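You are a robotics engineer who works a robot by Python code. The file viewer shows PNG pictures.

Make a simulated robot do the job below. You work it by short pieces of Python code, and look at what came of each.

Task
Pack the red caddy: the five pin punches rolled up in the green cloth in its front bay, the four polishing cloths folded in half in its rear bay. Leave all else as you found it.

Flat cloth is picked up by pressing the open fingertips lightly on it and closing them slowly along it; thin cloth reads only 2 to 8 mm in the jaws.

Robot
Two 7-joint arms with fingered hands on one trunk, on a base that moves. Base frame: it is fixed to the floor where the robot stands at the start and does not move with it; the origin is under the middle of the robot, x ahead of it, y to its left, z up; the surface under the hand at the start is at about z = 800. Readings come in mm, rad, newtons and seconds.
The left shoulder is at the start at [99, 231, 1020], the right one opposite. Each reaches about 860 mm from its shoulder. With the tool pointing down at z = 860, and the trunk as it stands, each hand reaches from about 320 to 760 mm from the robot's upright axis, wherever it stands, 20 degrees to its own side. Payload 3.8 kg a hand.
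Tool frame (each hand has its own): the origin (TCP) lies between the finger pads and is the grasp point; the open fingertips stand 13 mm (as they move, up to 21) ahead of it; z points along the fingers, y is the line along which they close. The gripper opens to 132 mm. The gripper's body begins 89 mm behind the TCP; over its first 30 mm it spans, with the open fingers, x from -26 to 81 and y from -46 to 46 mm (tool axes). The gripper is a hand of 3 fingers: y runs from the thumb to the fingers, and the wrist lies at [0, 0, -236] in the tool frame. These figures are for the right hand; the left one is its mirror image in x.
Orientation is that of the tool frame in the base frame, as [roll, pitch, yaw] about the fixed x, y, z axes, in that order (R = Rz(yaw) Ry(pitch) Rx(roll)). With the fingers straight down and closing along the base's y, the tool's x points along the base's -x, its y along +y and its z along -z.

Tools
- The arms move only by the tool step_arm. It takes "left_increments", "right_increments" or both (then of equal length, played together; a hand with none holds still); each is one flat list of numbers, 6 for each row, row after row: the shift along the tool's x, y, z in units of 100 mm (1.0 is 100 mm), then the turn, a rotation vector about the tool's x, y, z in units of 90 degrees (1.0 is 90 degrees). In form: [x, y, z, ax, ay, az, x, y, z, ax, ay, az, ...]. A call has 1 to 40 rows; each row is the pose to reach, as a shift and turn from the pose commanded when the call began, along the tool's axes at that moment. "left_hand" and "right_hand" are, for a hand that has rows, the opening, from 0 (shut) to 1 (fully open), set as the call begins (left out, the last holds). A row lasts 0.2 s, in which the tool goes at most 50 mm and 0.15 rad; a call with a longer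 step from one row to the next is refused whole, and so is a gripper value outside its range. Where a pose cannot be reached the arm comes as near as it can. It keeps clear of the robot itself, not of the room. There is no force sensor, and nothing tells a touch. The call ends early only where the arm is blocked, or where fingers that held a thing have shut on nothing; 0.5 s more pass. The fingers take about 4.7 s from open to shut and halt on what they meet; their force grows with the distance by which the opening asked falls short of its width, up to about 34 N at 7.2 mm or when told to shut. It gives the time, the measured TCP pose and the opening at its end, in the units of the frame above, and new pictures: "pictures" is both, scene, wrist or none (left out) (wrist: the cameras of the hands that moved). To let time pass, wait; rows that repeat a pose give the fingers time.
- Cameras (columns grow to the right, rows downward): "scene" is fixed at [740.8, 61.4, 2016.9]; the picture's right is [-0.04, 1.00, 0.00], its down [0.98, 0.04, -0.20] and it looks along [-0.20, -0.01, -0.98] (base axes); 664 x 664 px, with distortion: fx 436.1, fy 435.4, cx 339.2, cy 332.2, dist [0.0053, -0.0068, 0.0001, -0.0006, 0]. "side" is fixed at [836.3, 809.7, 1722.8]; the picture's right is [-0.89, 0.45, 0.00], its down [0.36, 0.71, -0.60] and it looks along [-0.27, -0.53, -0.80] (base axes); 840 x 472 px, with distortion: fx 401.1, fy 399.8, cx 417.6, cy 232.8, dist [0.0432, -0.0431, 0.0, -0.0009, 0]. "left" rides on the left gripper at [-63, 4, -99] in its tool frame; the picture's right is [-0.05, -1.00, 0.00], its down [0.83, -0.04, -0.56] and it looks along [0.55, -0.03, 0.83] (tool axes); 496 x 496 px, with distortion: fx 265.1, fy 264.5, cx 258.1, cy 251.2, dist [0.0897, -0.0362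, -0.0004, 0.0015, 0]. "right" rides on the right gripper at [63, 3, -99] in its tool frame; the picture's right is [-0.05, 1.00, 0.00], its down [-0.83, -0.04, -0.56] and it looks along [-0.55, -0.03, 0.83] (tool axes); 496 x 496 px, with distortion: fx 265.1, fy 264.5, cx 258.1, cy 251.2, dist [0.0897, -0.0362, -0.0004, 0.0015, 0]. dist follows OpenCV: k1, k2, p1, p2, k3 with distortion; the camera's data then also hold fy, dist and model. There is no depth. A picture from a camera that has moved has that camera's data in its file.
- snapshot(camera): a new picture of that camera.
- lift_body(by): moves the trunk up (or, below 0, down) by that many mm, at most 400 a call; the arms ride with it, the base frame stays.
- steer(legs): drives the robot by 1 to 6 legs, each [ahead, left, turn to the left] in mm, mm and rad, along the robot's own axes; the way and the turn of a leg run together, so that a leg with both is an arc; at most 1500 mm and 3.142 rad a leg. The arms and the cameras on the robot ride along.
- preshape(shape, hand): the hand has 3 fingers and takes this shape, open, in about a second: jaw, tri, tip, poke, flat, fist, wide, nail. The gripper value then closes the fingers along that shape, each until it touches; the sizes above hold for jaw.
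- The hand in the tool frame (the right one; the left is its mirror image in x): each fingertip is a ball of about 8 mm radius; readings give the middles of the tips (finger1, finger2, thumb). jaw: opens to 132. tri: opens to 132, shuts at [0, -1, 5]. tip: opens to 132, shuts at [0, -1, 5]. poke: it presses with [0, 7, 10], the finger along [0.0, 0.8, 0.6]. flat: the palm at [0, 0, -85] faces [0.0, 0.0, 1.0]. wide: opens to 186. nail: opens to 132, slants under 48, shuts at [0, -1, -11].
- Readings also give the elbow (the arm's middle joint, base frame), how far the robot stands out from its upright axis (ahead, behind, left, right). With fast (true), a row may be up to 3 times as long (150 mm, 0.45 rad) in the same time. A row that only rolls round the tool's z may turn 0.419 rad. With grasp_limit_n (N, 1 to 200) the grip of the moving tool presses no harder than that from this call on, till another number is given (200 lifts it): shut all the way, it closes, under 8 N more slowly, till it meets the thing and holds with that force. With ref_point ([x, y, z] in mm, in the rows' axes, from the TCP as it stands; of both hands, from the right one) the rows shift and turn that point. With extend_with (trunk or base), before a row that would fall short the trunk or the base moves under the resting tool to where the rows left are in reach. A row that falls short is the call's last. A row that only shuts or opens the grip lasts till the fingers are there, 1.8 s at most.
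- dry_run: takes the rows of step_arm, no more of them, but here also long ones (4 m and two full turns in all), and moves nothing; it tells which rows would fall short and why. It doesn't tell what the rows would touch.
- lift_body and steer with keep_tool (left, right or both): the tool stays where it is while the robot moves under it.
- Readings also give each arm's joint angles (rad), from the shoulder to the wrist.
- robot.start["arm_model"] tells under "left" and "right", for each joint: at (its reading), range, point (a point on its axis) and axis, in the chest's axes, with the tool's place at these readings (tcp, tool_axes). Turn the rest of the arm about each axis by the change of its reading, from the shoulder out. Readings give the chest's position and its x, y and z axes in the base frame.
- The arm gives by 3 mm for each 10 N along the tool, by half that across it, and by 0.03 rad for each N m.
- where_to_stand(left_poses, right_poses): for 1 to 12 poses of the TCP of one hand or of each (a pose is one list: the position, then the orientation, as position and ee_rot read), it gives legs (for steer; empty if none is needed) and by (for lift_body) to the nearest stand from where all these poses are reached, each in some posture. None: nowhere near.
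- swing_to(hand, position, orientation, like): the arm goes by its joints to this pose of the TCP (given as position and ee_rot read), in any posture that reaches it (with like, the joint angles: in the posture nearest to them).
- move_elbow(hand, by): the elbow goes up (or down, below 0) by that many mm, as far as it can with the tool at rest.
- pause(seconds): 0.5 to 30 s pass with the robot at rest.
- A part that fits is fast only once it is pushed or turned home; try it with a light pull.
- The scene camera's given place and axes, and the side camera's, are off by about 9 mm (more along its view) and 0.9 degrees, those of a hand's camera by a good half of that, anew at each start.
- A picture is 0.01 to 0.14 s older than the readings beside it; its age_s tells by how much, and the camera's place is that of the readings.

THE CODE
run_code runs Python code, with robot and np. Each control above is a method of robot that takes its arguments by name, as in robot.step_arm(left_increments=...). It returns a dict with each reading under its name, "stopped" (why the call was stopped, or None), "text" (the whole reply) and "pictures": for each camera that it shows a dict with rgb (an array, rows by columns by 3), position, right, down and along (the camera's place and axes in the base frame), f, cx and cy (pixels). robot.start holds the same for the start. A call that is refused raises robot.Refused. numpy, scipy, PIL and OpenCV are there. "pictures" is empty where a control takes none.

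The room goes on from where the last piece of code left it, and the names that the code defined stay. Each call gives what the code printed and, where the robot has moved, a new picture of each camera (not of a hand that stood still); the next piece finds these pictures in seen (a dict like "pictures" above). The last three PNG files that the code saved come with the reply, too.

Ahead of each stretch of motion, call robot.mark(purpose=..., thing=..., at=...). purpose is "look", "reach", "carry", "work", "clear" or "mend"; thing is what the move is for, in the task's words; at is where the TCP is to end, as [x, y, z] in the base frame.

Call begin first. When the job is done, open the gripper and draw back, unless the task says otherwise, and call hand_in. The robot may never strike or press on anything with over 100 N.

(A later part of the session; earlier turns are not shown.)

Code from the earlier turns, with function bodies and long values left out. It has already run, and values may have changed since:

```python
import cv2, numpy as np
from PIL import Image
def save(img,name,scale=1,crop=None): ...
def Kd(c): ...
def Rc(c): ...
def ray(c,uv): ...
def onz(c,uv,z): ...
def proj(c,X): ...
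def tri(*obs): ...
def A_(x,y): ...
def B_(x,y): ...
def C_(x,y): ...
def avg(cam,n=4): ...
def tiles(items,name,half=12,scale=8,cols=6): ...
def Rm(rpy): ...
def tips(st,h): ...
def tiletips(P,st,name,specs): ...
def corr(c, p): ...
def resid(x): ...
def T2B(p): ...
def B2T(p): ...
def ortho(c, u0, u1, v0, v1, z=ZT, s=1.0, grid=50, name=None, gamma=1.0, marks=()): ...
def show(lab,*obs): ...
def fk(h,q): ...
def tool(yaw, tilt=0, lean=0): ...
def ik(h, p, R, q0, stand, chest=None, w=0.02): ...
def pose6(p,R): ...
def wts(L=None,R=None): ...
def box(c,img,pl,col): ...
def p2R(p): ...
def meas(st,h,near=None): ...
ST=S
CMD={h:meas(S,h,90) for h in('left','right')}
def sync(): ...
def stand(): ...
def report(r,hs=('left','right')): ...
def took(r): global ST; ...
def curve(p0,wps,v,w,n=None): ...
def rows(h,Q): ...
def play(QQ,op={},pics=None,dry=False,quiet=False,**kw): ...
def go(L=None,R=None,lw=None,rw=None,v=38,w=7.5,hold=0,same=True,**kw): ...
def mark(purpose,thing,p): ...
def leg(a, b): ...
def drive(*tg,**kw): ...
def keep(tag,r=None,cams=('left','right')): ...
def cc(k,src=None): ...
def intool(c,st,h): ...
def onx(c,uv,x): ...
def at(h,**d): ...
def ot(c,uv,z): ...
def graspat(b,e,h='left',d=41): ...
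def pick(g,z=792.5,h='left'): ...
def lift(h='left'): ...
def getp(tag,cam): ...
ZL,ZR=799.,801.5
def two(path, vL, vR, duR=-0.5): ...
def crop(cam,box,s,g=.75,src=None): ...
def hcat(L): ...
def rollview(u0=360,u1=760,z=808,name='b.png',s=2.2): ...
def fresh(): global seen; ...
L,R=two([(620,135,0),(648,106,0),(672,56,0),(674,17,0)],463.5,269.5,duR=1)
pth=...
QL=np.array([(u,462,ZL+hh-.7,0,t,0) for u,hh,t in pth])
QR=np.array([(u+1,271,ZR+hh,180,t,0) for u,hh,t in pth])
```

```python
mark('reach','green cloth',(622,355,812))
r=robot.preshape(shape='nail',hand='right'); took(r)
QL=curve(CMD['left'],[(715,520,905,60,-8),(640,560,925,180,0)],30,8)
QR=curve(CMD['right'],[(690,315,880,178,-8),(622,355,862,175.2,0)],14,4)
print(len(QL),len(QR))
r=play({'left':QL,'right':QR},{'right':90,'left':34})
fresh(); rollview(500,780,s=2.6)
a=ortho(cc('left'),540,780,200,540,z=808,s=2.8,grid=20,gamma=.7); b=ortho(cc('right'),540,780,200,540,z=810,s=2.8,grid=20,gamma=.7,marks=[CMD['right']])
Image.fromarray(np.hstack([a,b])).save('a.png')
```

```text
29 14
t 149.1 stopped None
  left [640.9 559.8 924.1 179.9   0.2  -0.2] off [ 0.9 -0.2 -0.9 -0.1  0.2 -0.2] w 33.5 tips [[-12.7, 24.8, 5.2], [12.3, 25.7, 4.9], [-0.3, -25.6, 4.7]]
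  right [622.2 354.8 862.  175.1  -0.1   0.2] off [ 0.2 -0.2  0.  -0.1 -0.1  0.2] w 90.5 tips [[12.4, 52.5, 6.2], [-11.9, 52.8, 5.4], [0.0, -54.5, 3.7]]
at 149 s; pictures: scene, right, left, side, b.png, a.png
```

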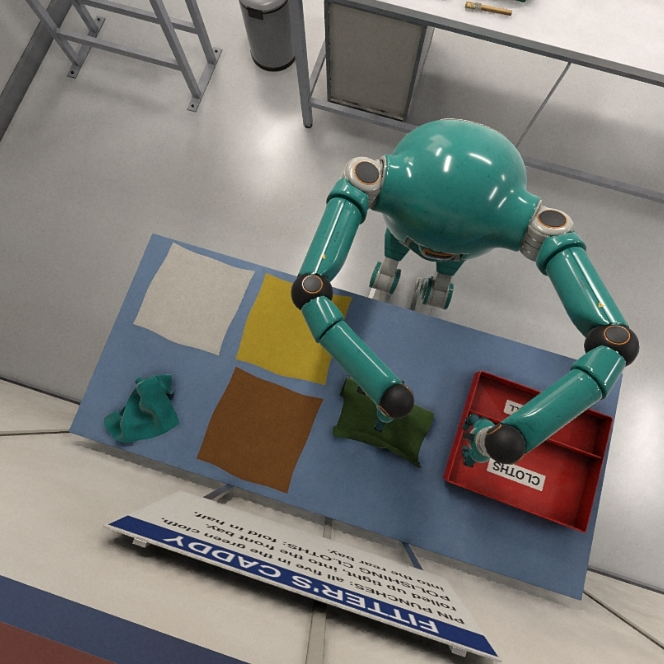

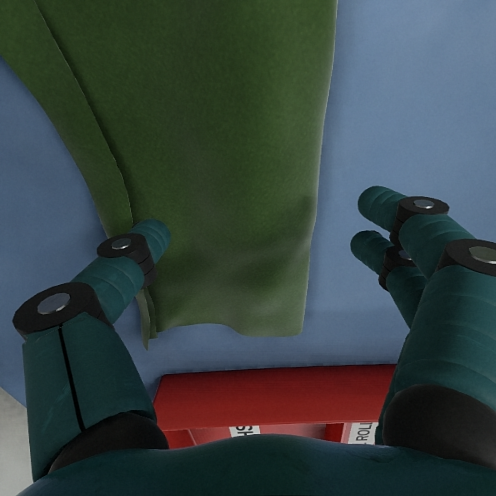

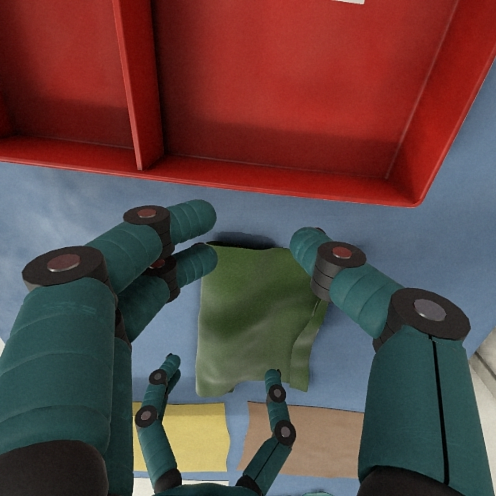

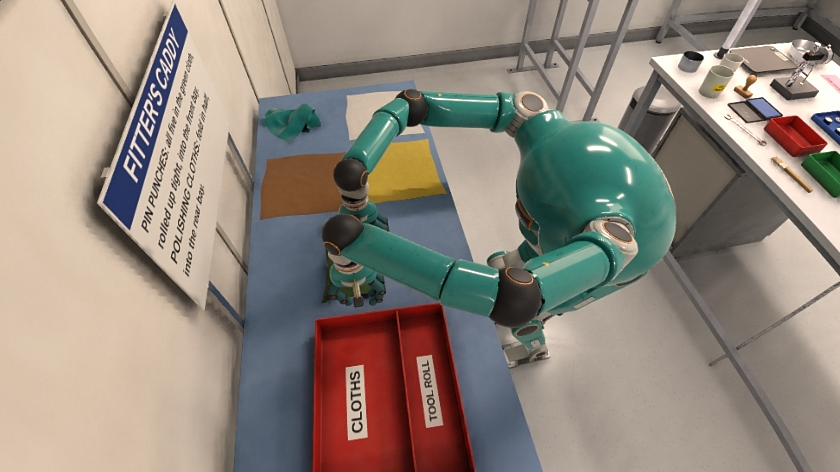

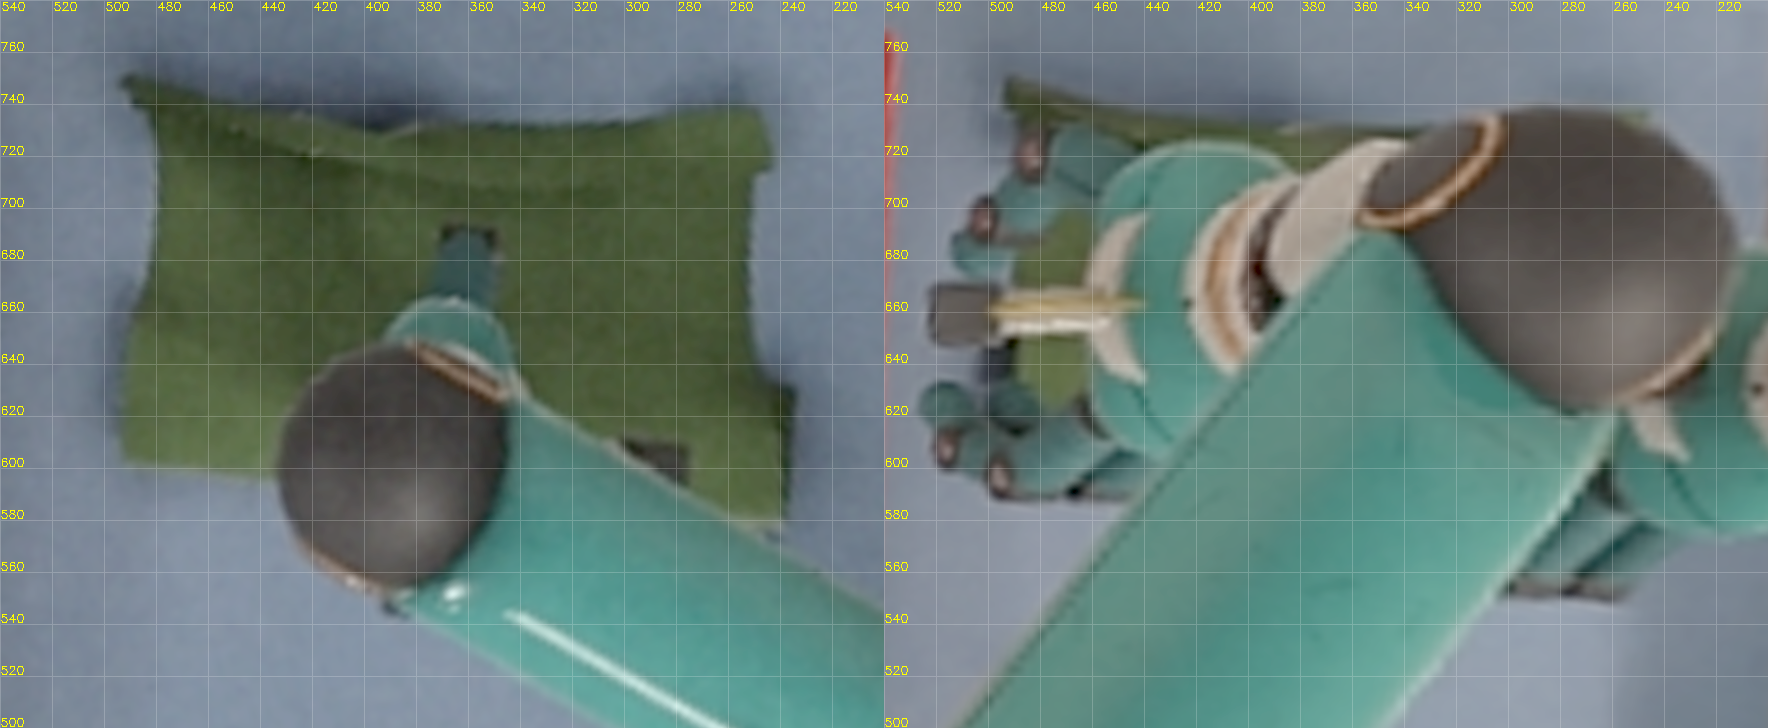

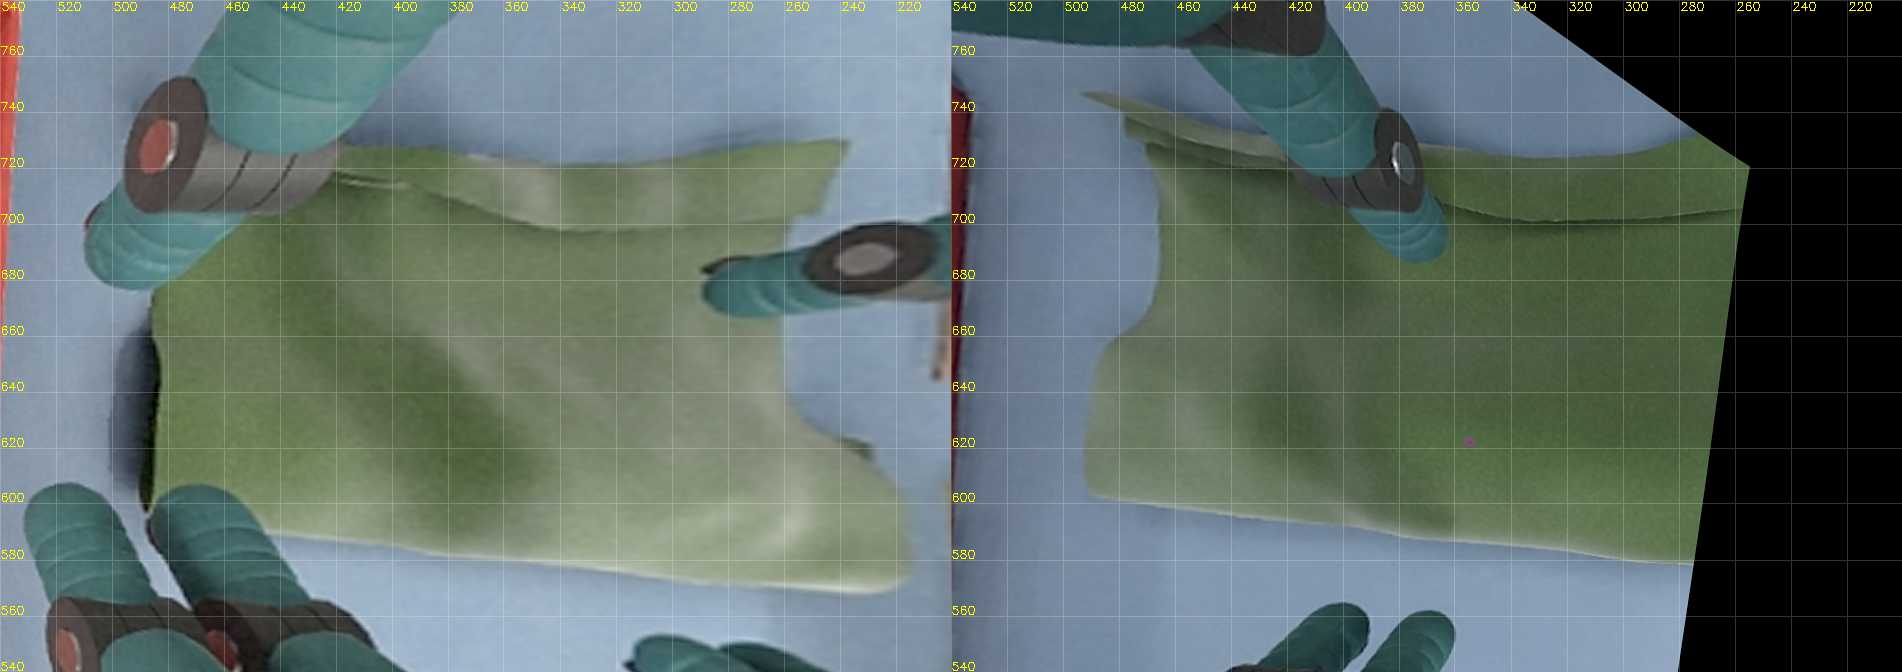

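```python
r=go(R=[(623,355,835,174),(623,355,816,174)],rw=80,v=11)
fresh(); Image.fromarray(hcat([crop('right',(100,60,496,440),2),crop('left',(120,200,400,480),2.7)])).save('a.png')
```

```text
t 150.8 stopped None
  right [622.9 354.9 816.1 174.3  -0.1   0.2] off [-0.1 -0.1  0.1  0.3 -0.1  0.2] w 79.0 tips [[12.2, 48.3, 5.3], [-12.6, 48.1, 4.3], [0.1, -49.2, 4.3]]
at 151 s; pictures: scene, right, side, a.png
```

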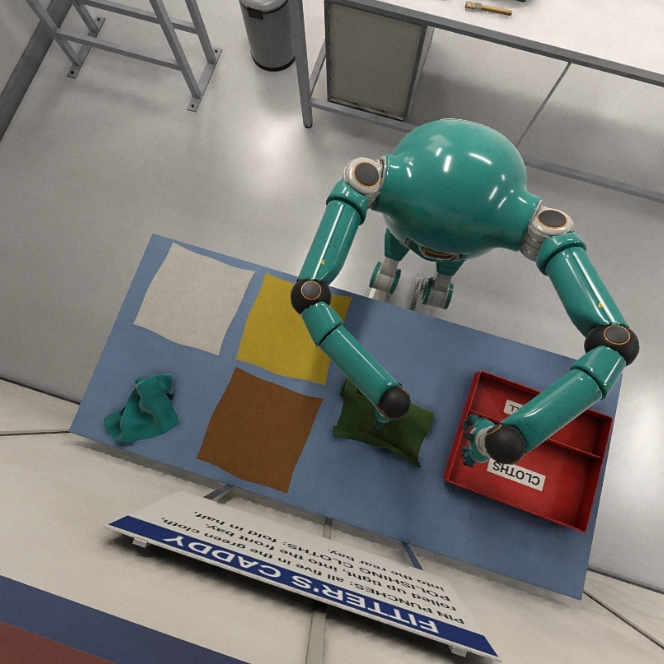

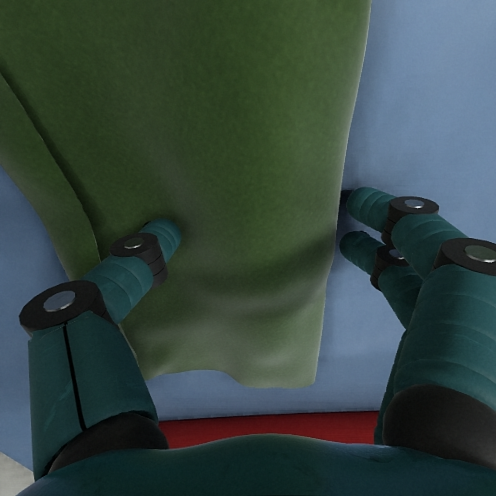

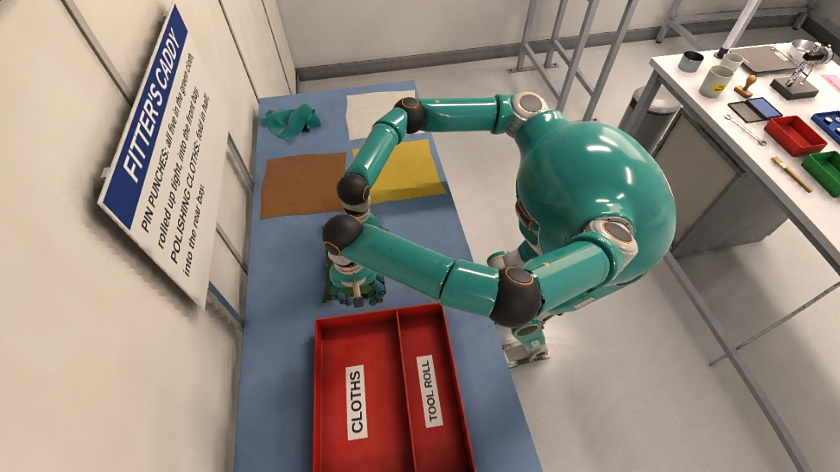

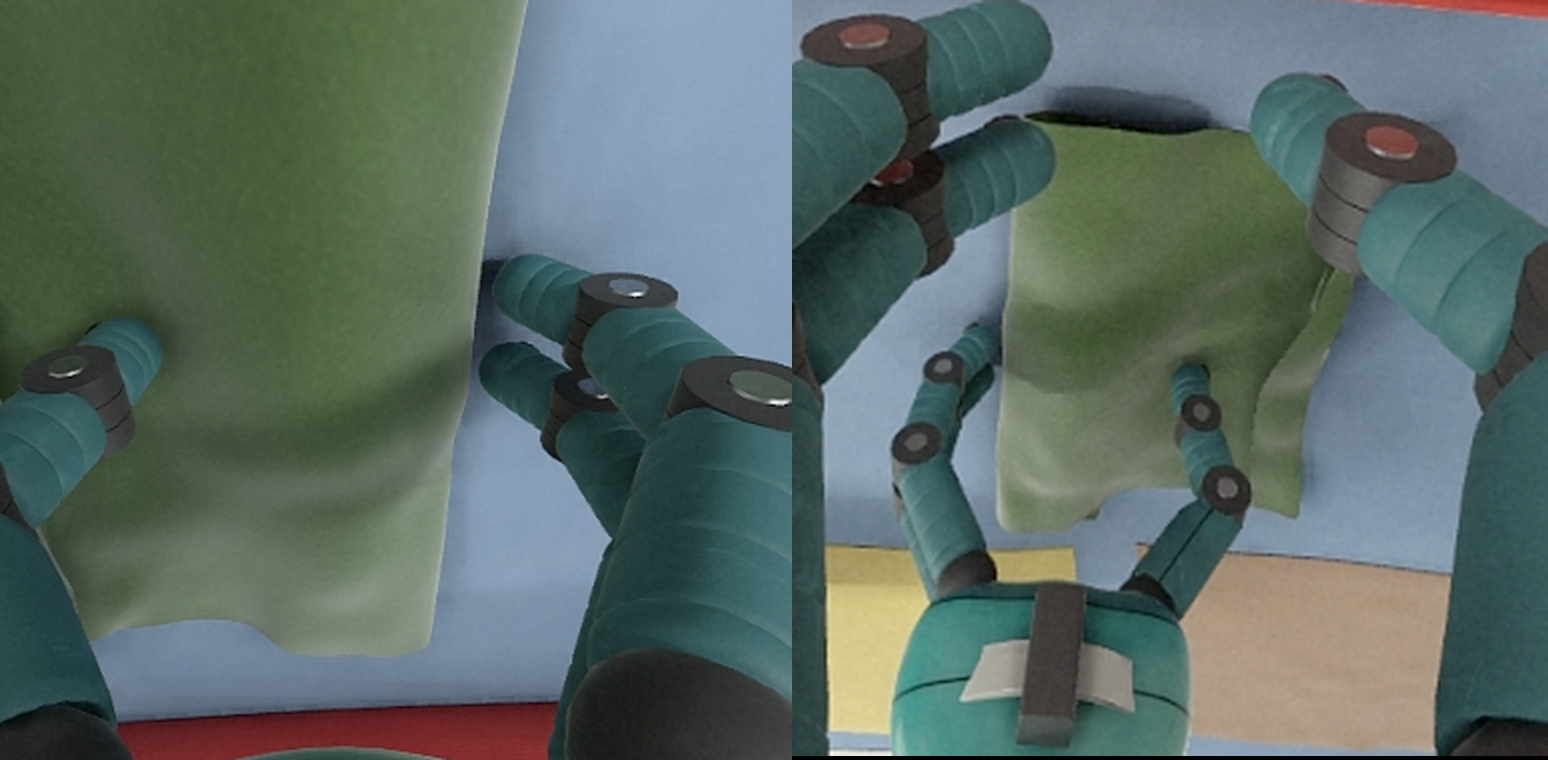

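```python
mark('work','green cloth',(645,353,800))
def sq(w1,z1,pics=None,lim=20):
    w0=ST['right_width']; n=max(2,int(np.ceil((w0-w1)/5.6))); a=np.radians(CMD['right'][3]-180); z0=CMD['right'][2]
    Q=[at('right',du=np.cos(a)*(w0-w1)/2*k/n,dv=np.sin(a)*(w0-w1)/2*k/n,z=z0+(z1-z0)*k/n) for k in range(1,n+1)]
    return play({'right':np.array(Q)},{'right':w1},grasp_limit_n=lim,pics=pics)
r=sq(66,814.5)
fresh(); Image.fromarray(hcat([crop('right',(100,60,496,440),2),crop('left',(120,200,400,480),2.7)])).save('a.png')
```

```text
t 151.9 stopped None
  right [629.3 354.2 815.8 174.3   0.    0.2] off [-0.2 -0.1  1.3  0.3  0.   0.2] w 67.6 tips [[11.8, 36.6, 3.9], [-12.3, 33.8, 1.3], [0.1, -33.6, -0.1]]
at 152 s; pictures: scene, right, side, a.png
```

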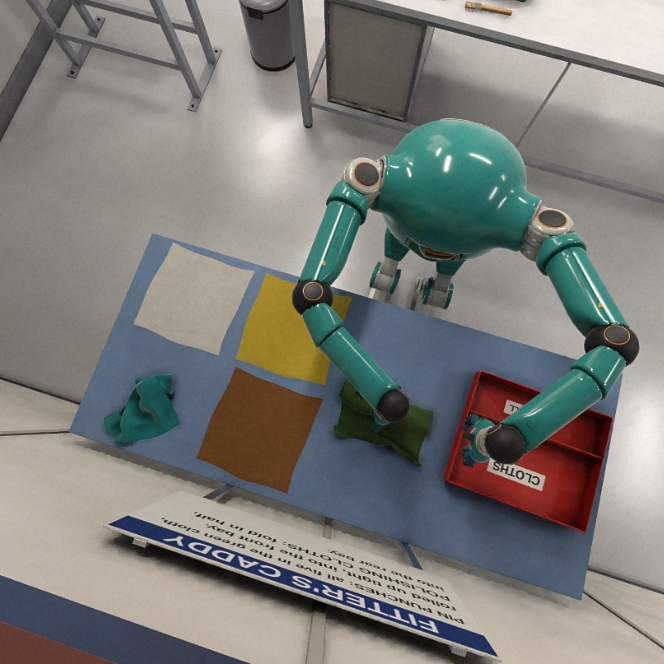

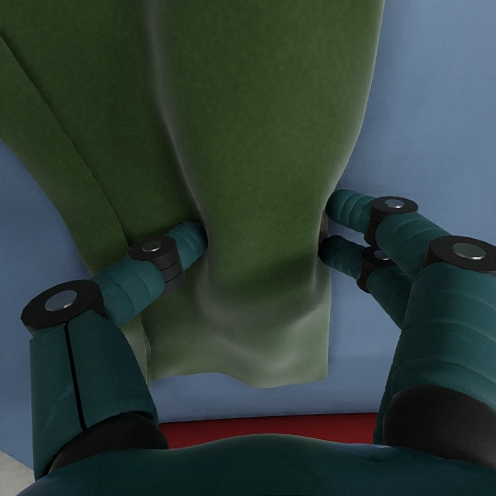

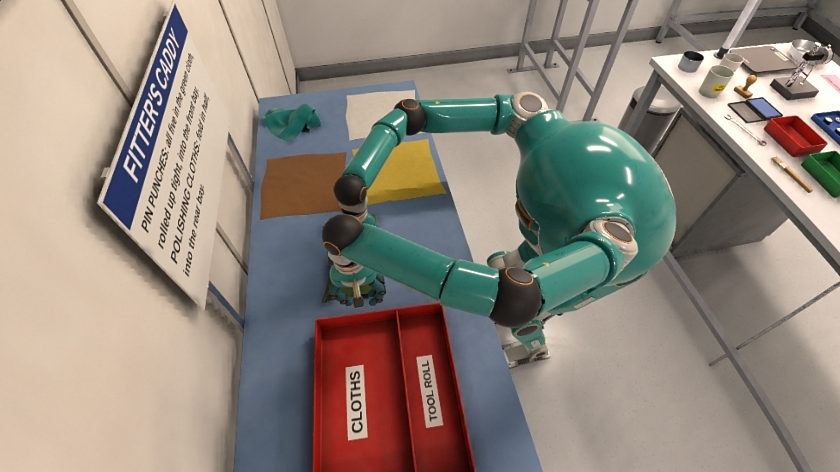

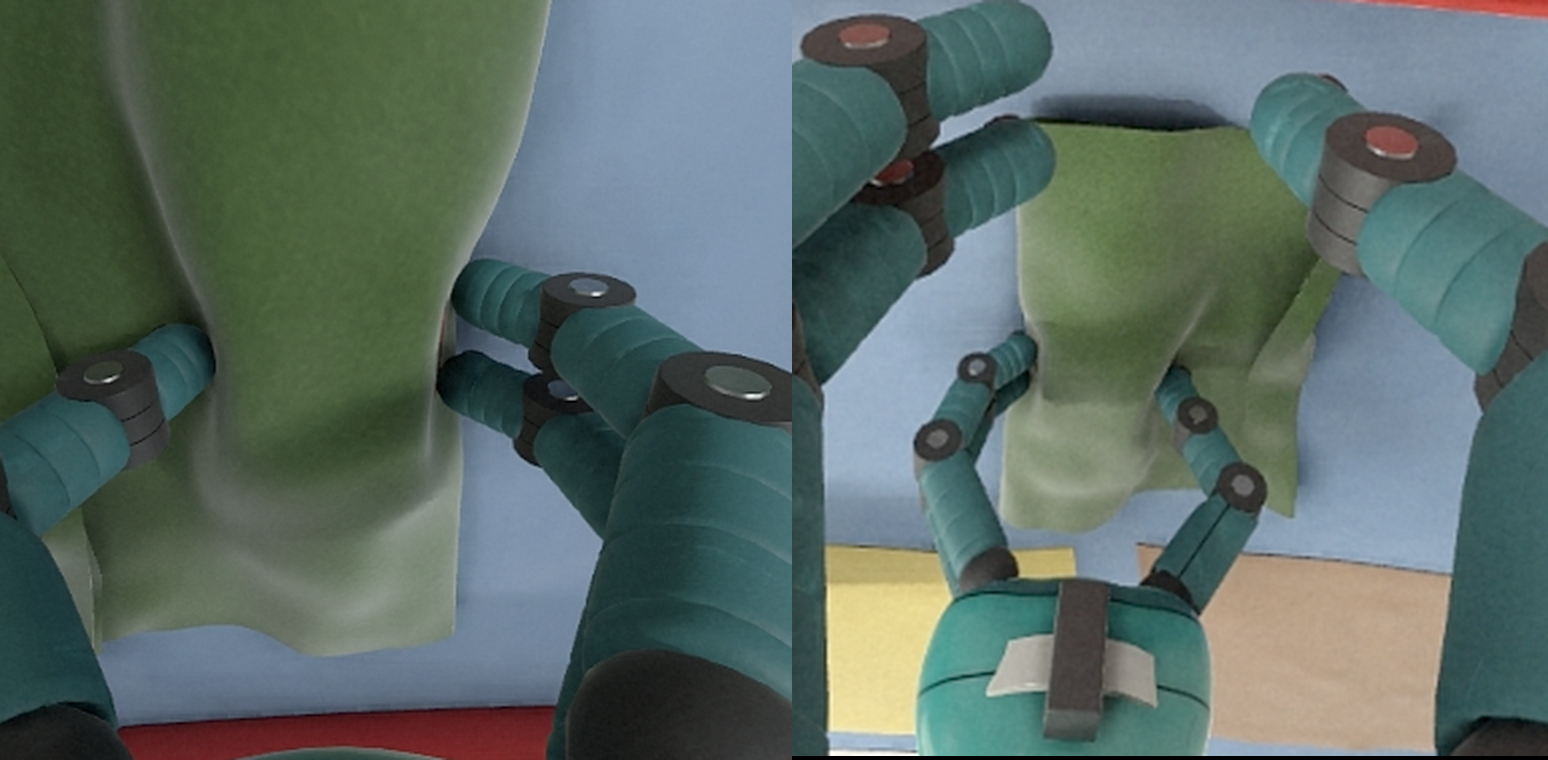

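```python
r=play({'right':np.array([at('right',z=z,du=d) for z,d in[(810,.5),(804,1),(799.5,1.5),(798,1.5)]])},{'right':47},grasp_limit_n=20)
fresh(); Image.fromarray(hcat([crop('right',(100,60,496,440),2),crop('left',(120,200,400,480),2.7)])).save('a.png')
```

```text
t 153.8 stopped None
  right [630.1 355.2 809.2 174.3   0.6   0.3] off [-0.8  0.9 11.2  0.3  0.6  0.3] w 64.5 tips [[11.5, 37.9, 1.0], [-12.0, 35.7, 0.5], [-0.4, -35.8, -1.6]]
at 155 s; pictures: scene, right, side, a.png
```

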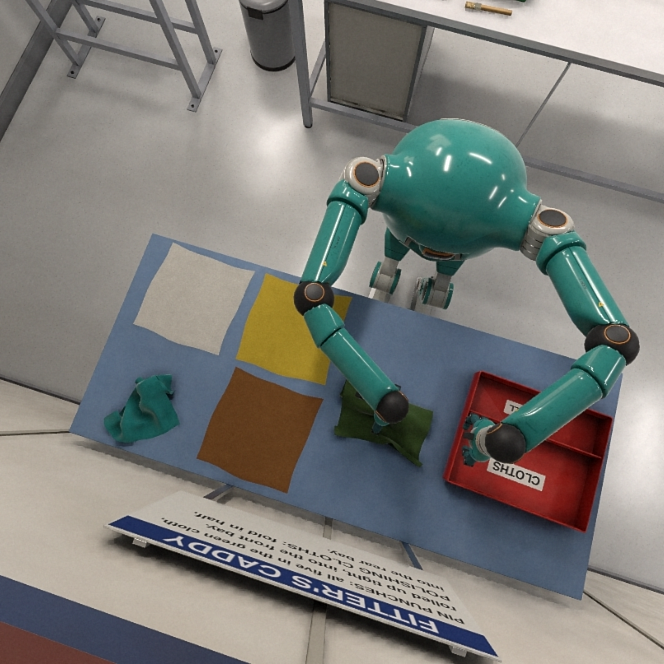

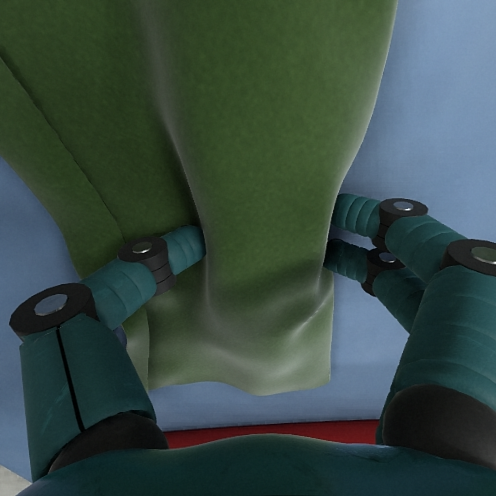

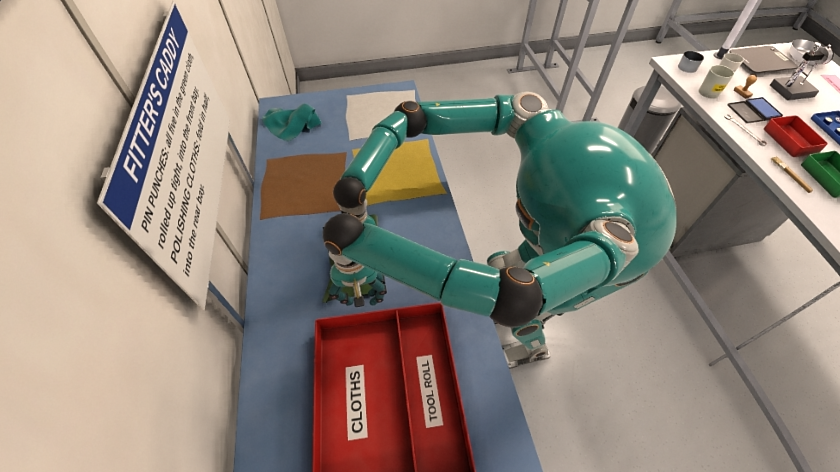

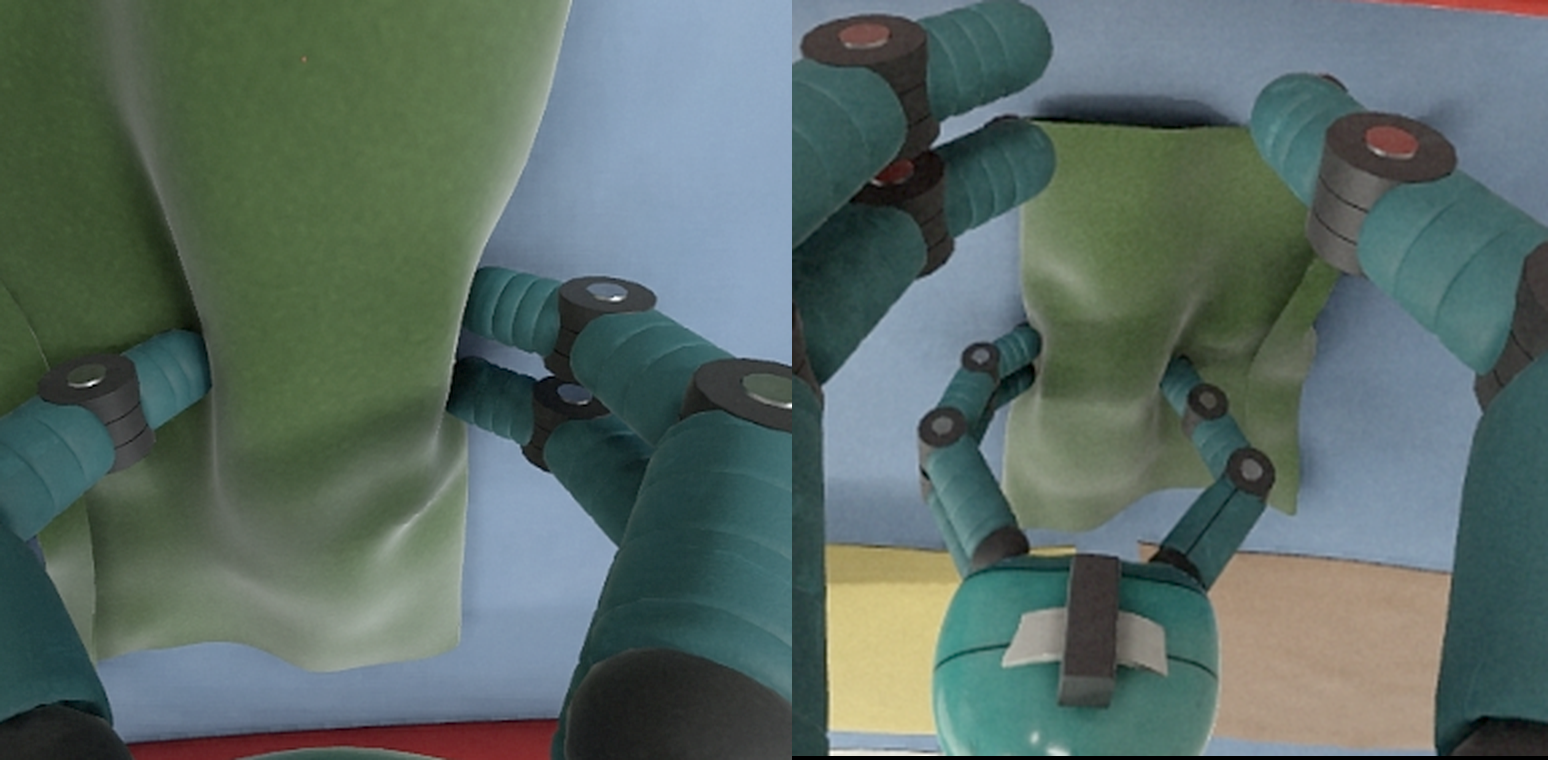

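```python
r=play({'right':np.array([at('right',z=z) for z in[804,808,808.5,808.5,808.5]])},{'right':45},grasp_limit_n=200)
fresh(); Image.fromarray(hcat([crop('right',(100,60,496,440),2),crop('left',(120,200,400,480),2.7)])).save('a.png')
```

```text
t 159.2 stopped None
  right [631.7 355.3 811.2 174.3  -0.2   0.4] off [ 0.7  0.9  2.7  0.3 -0.2  0.4] w 16.7 tips [[11.5, 17.9, -11.0], [-12.3, 15.2, -12.5], [-0.5, -15.5, -13.0]]
at 160 s; pictures: scene, right, side, a.png
```

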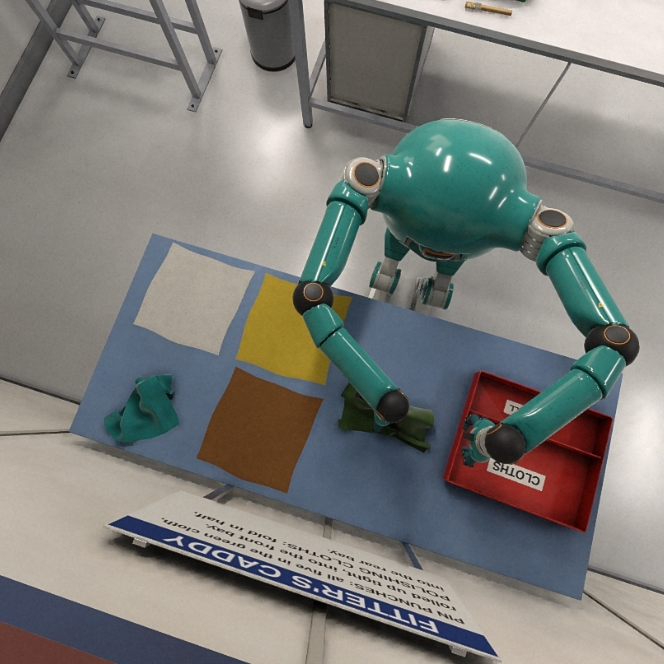

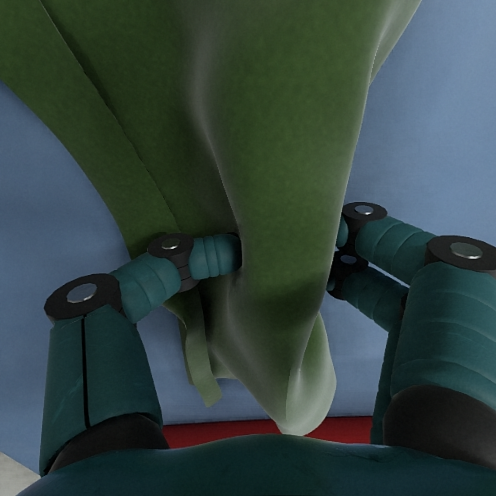

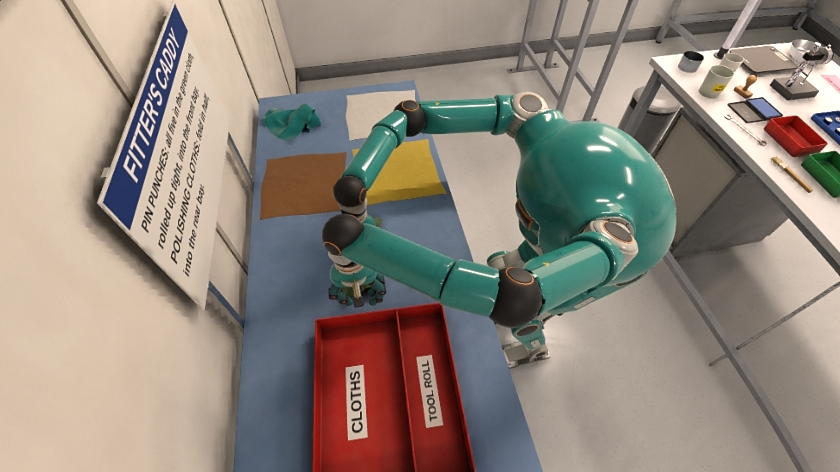

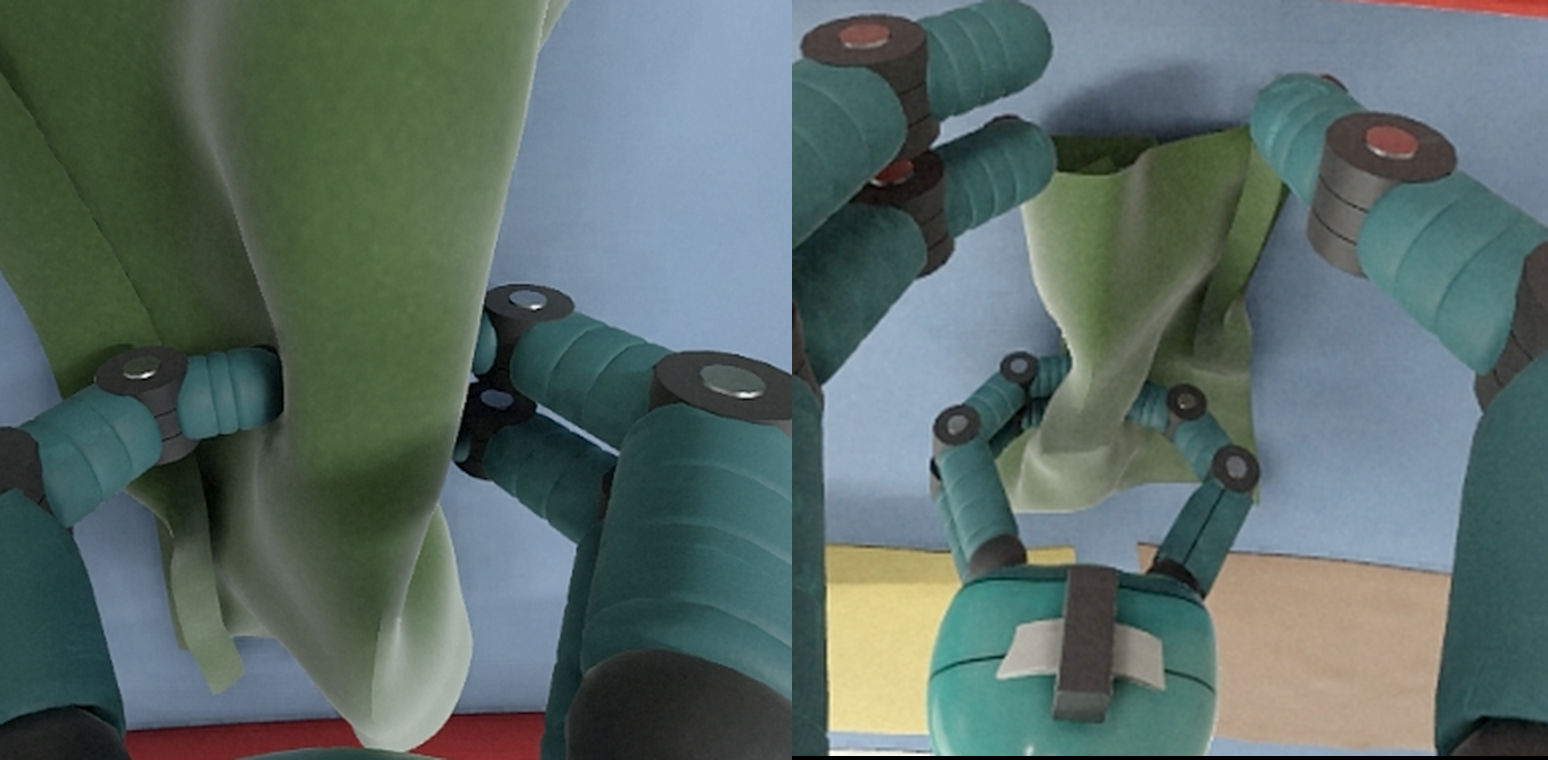

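```python
keep('waist'); rollview(500,780,s=2.6)
Image.fromarray(hcat([crop('left',(170,220,350,420),5,g=.6),crop('right',(150,150,400,450),3.3,g=.6)])).save('a.png')
print(ST['text'])
```

```text
time: 159.2
left_position: [768.0, 366.3, 924.1]
left_ee_rot: [3.138, -0.003, -1.847]
left_width: 33.5
left_shape: jaw
left_fingertips: [[-12.7, 24.8, 5.2], [12.3, 25.7, 4.9], [-0.3, -25.6, 4.7]]
left_joint angles: [2.506, 1.038, -1.761, 1.255, -1.115, 1.574, 0.682]
left_elbow: [576.0, 595.1, 1147.0]
right_position: [704.1, 171.7, 811.2]
right_ee_rot: [-3.138, 0.007, -1.944]
right_width: 16.7
right_shape: nail
right_fingertips: [[11.5, 17.9, -11.0], [-12.3, 15.2, -12.5], [-0.5, -15.5, -13.0]]
right_joint angles: [2.173, 0.63, -1.368, 1.168, 1.674, -1.573, -2.028]
right_elbow: [464.0, -9.1, 1040.9]
right joints allow a turn about the tool's z of: [5.061, -0.873]
trunk travel left (down, up): [-303.0, 179.0]
robot x, y, heading: [123.0, 348.7, -0.275]
stands out: [680.0, 290.0, 440.0, 320.0]
chest position: [176.4, 335.0, 1004.8]
chest axes: [[0.8137, -0.2292, -0.5343], [0.2711, 0.9625, 0.0], [0.5143, -0.1448, 0.8453]]
at 160 s; pictures: b.png, a.png
```

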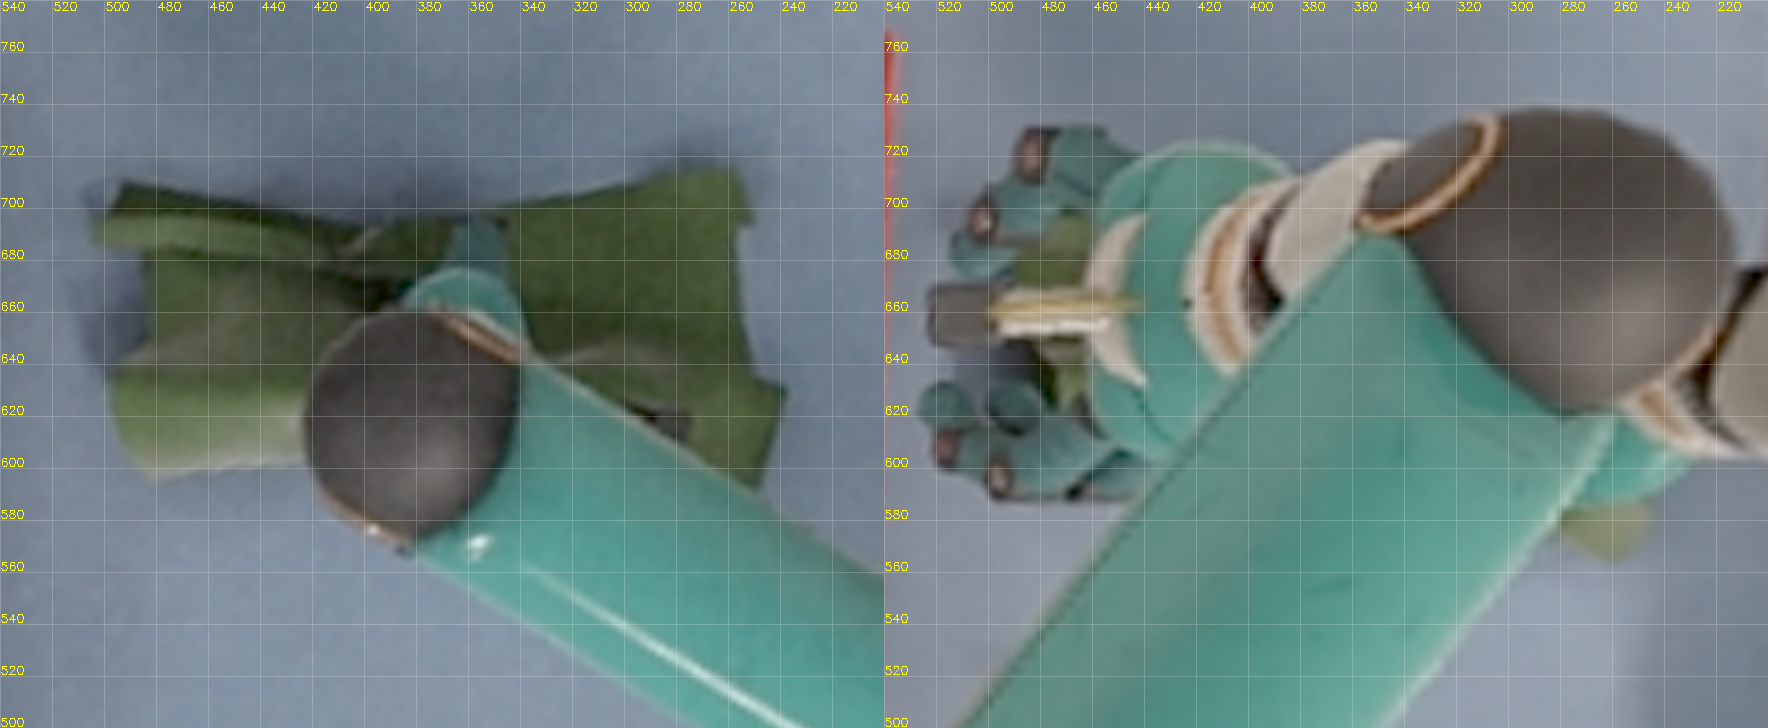

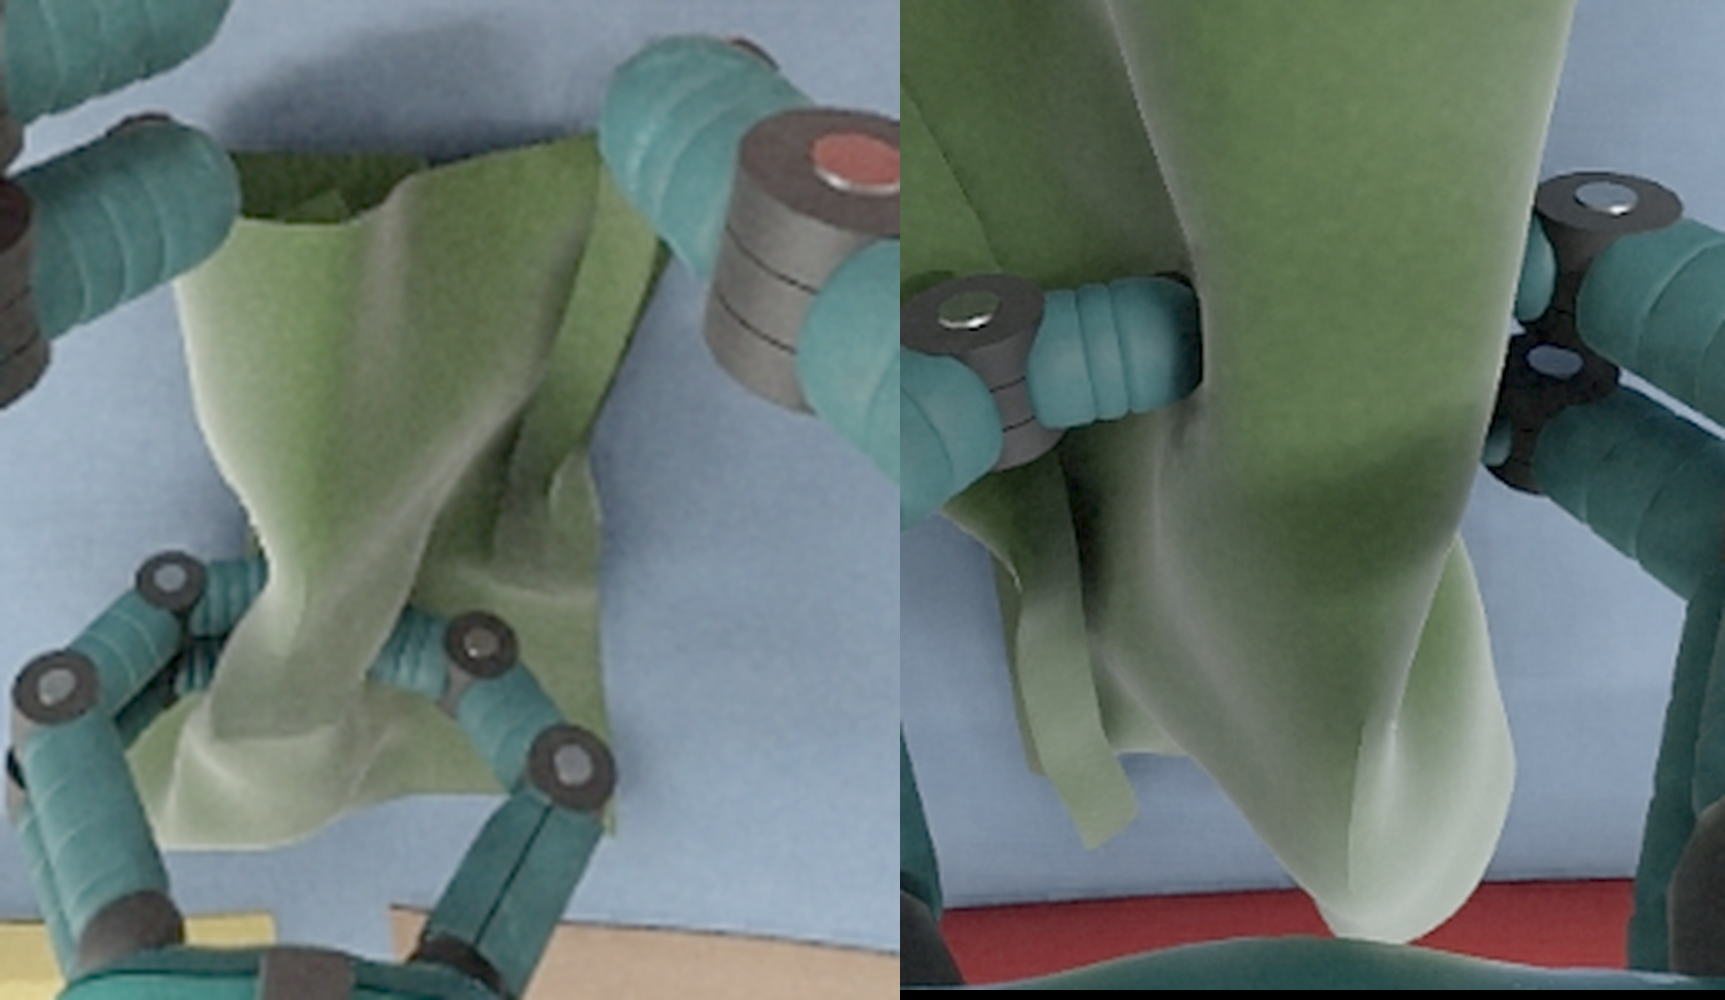

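```python
mark('mend','green cloth',(631,355,805))
r=play({'right':np.array([at('right',z=z) for z in[810,810,809,807,805,803]])},{'right':42},grasp_limit_n=10)
fresh(); Image.fromarray(hcat([crop('right',(100,60,496,440),2),crop('left',(120,200,400,480),2.7)])).save('a.png')
```

```text
t 162.4 stopped None
  right [631.4 355.  805.5 174.3  -0.2   0.3] off [ 0.5  0.7  2.5  0.3 -0.2  0.3] w 35.3 tips [[11.5, 22.7, -11.8], [-11.7, 22.6, -11.8], [-0.3, -29.1, -12.4]]
at 163 s; pictures: scene, right, side, a.png
```

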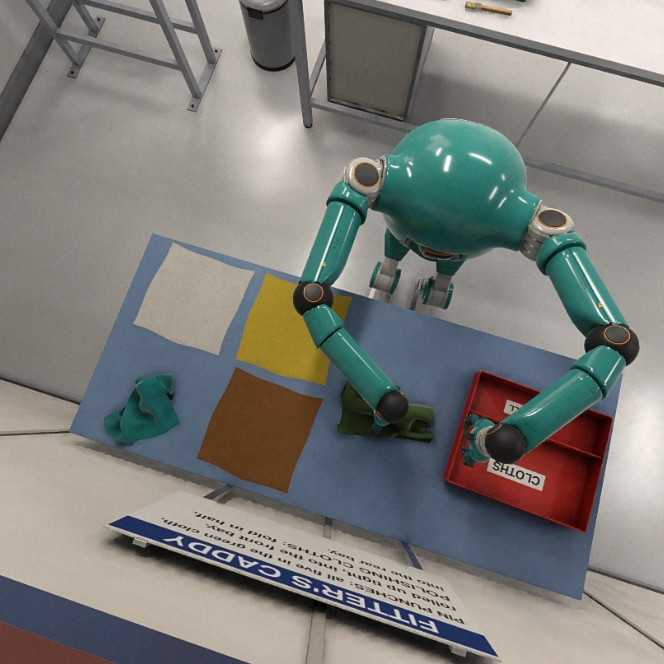

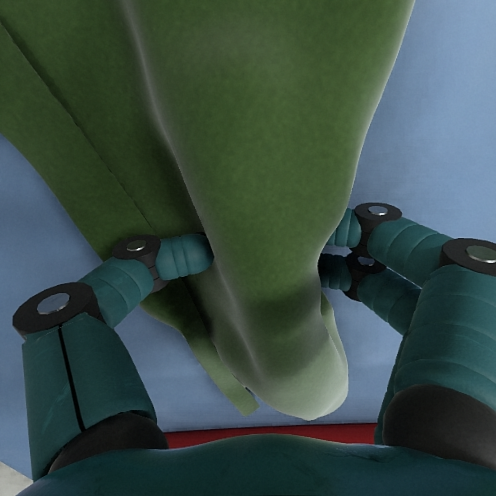

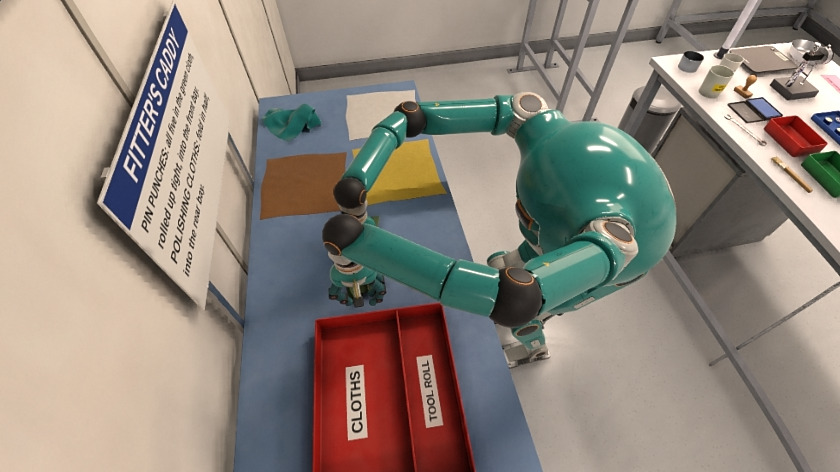

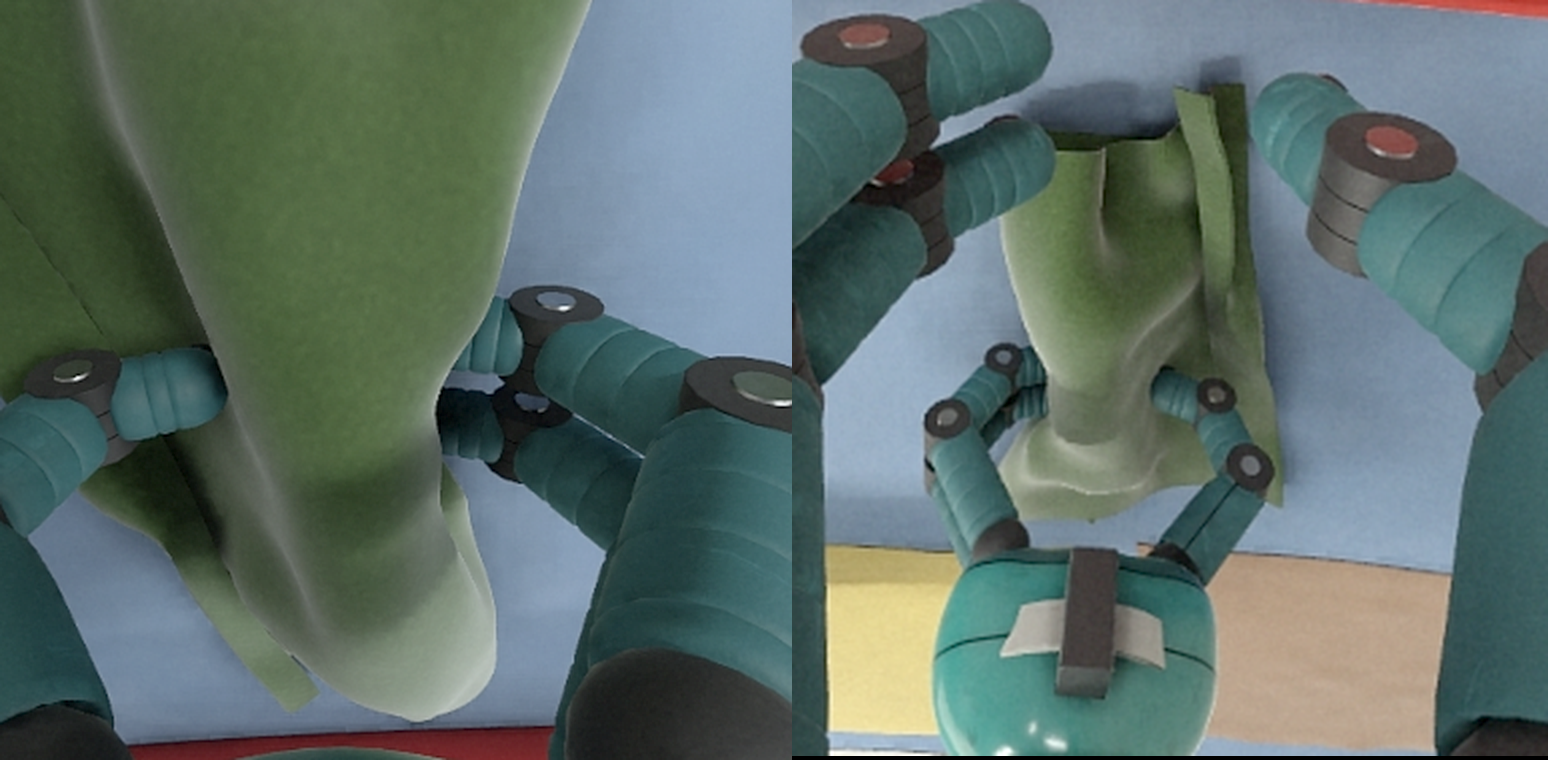

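```python
r=play({'right':np.array([at('right',z=z) for z in[806,808,811,817,824,830,838,848]])},{'right':75},quiet=True)
r=go(R=[(635,330,885,176),(640,215,900,180)],v=28)
fresh(); rollview(500,780,s=2.6); Image.fromarray(hcat([crop('right',(100,200,420,460),2.8),crop('left',(120,200,400,460),2.8)])).save('a.png')
```

```text
t 167.8 stopped None
  right [640.3 214.8 899.7 179.8  -0.1  -0.1] off [ 0.3 -0.2 -0.3 -0.2 -0.1 -0.1] w 75.0 tips [[11.2, 45.7, 4.6], [-11.5, 46.8, 4.7], [0.5, -46.2, 4.4]]
at 168 s; pictures: scene, right, side, b.png, a.png
```

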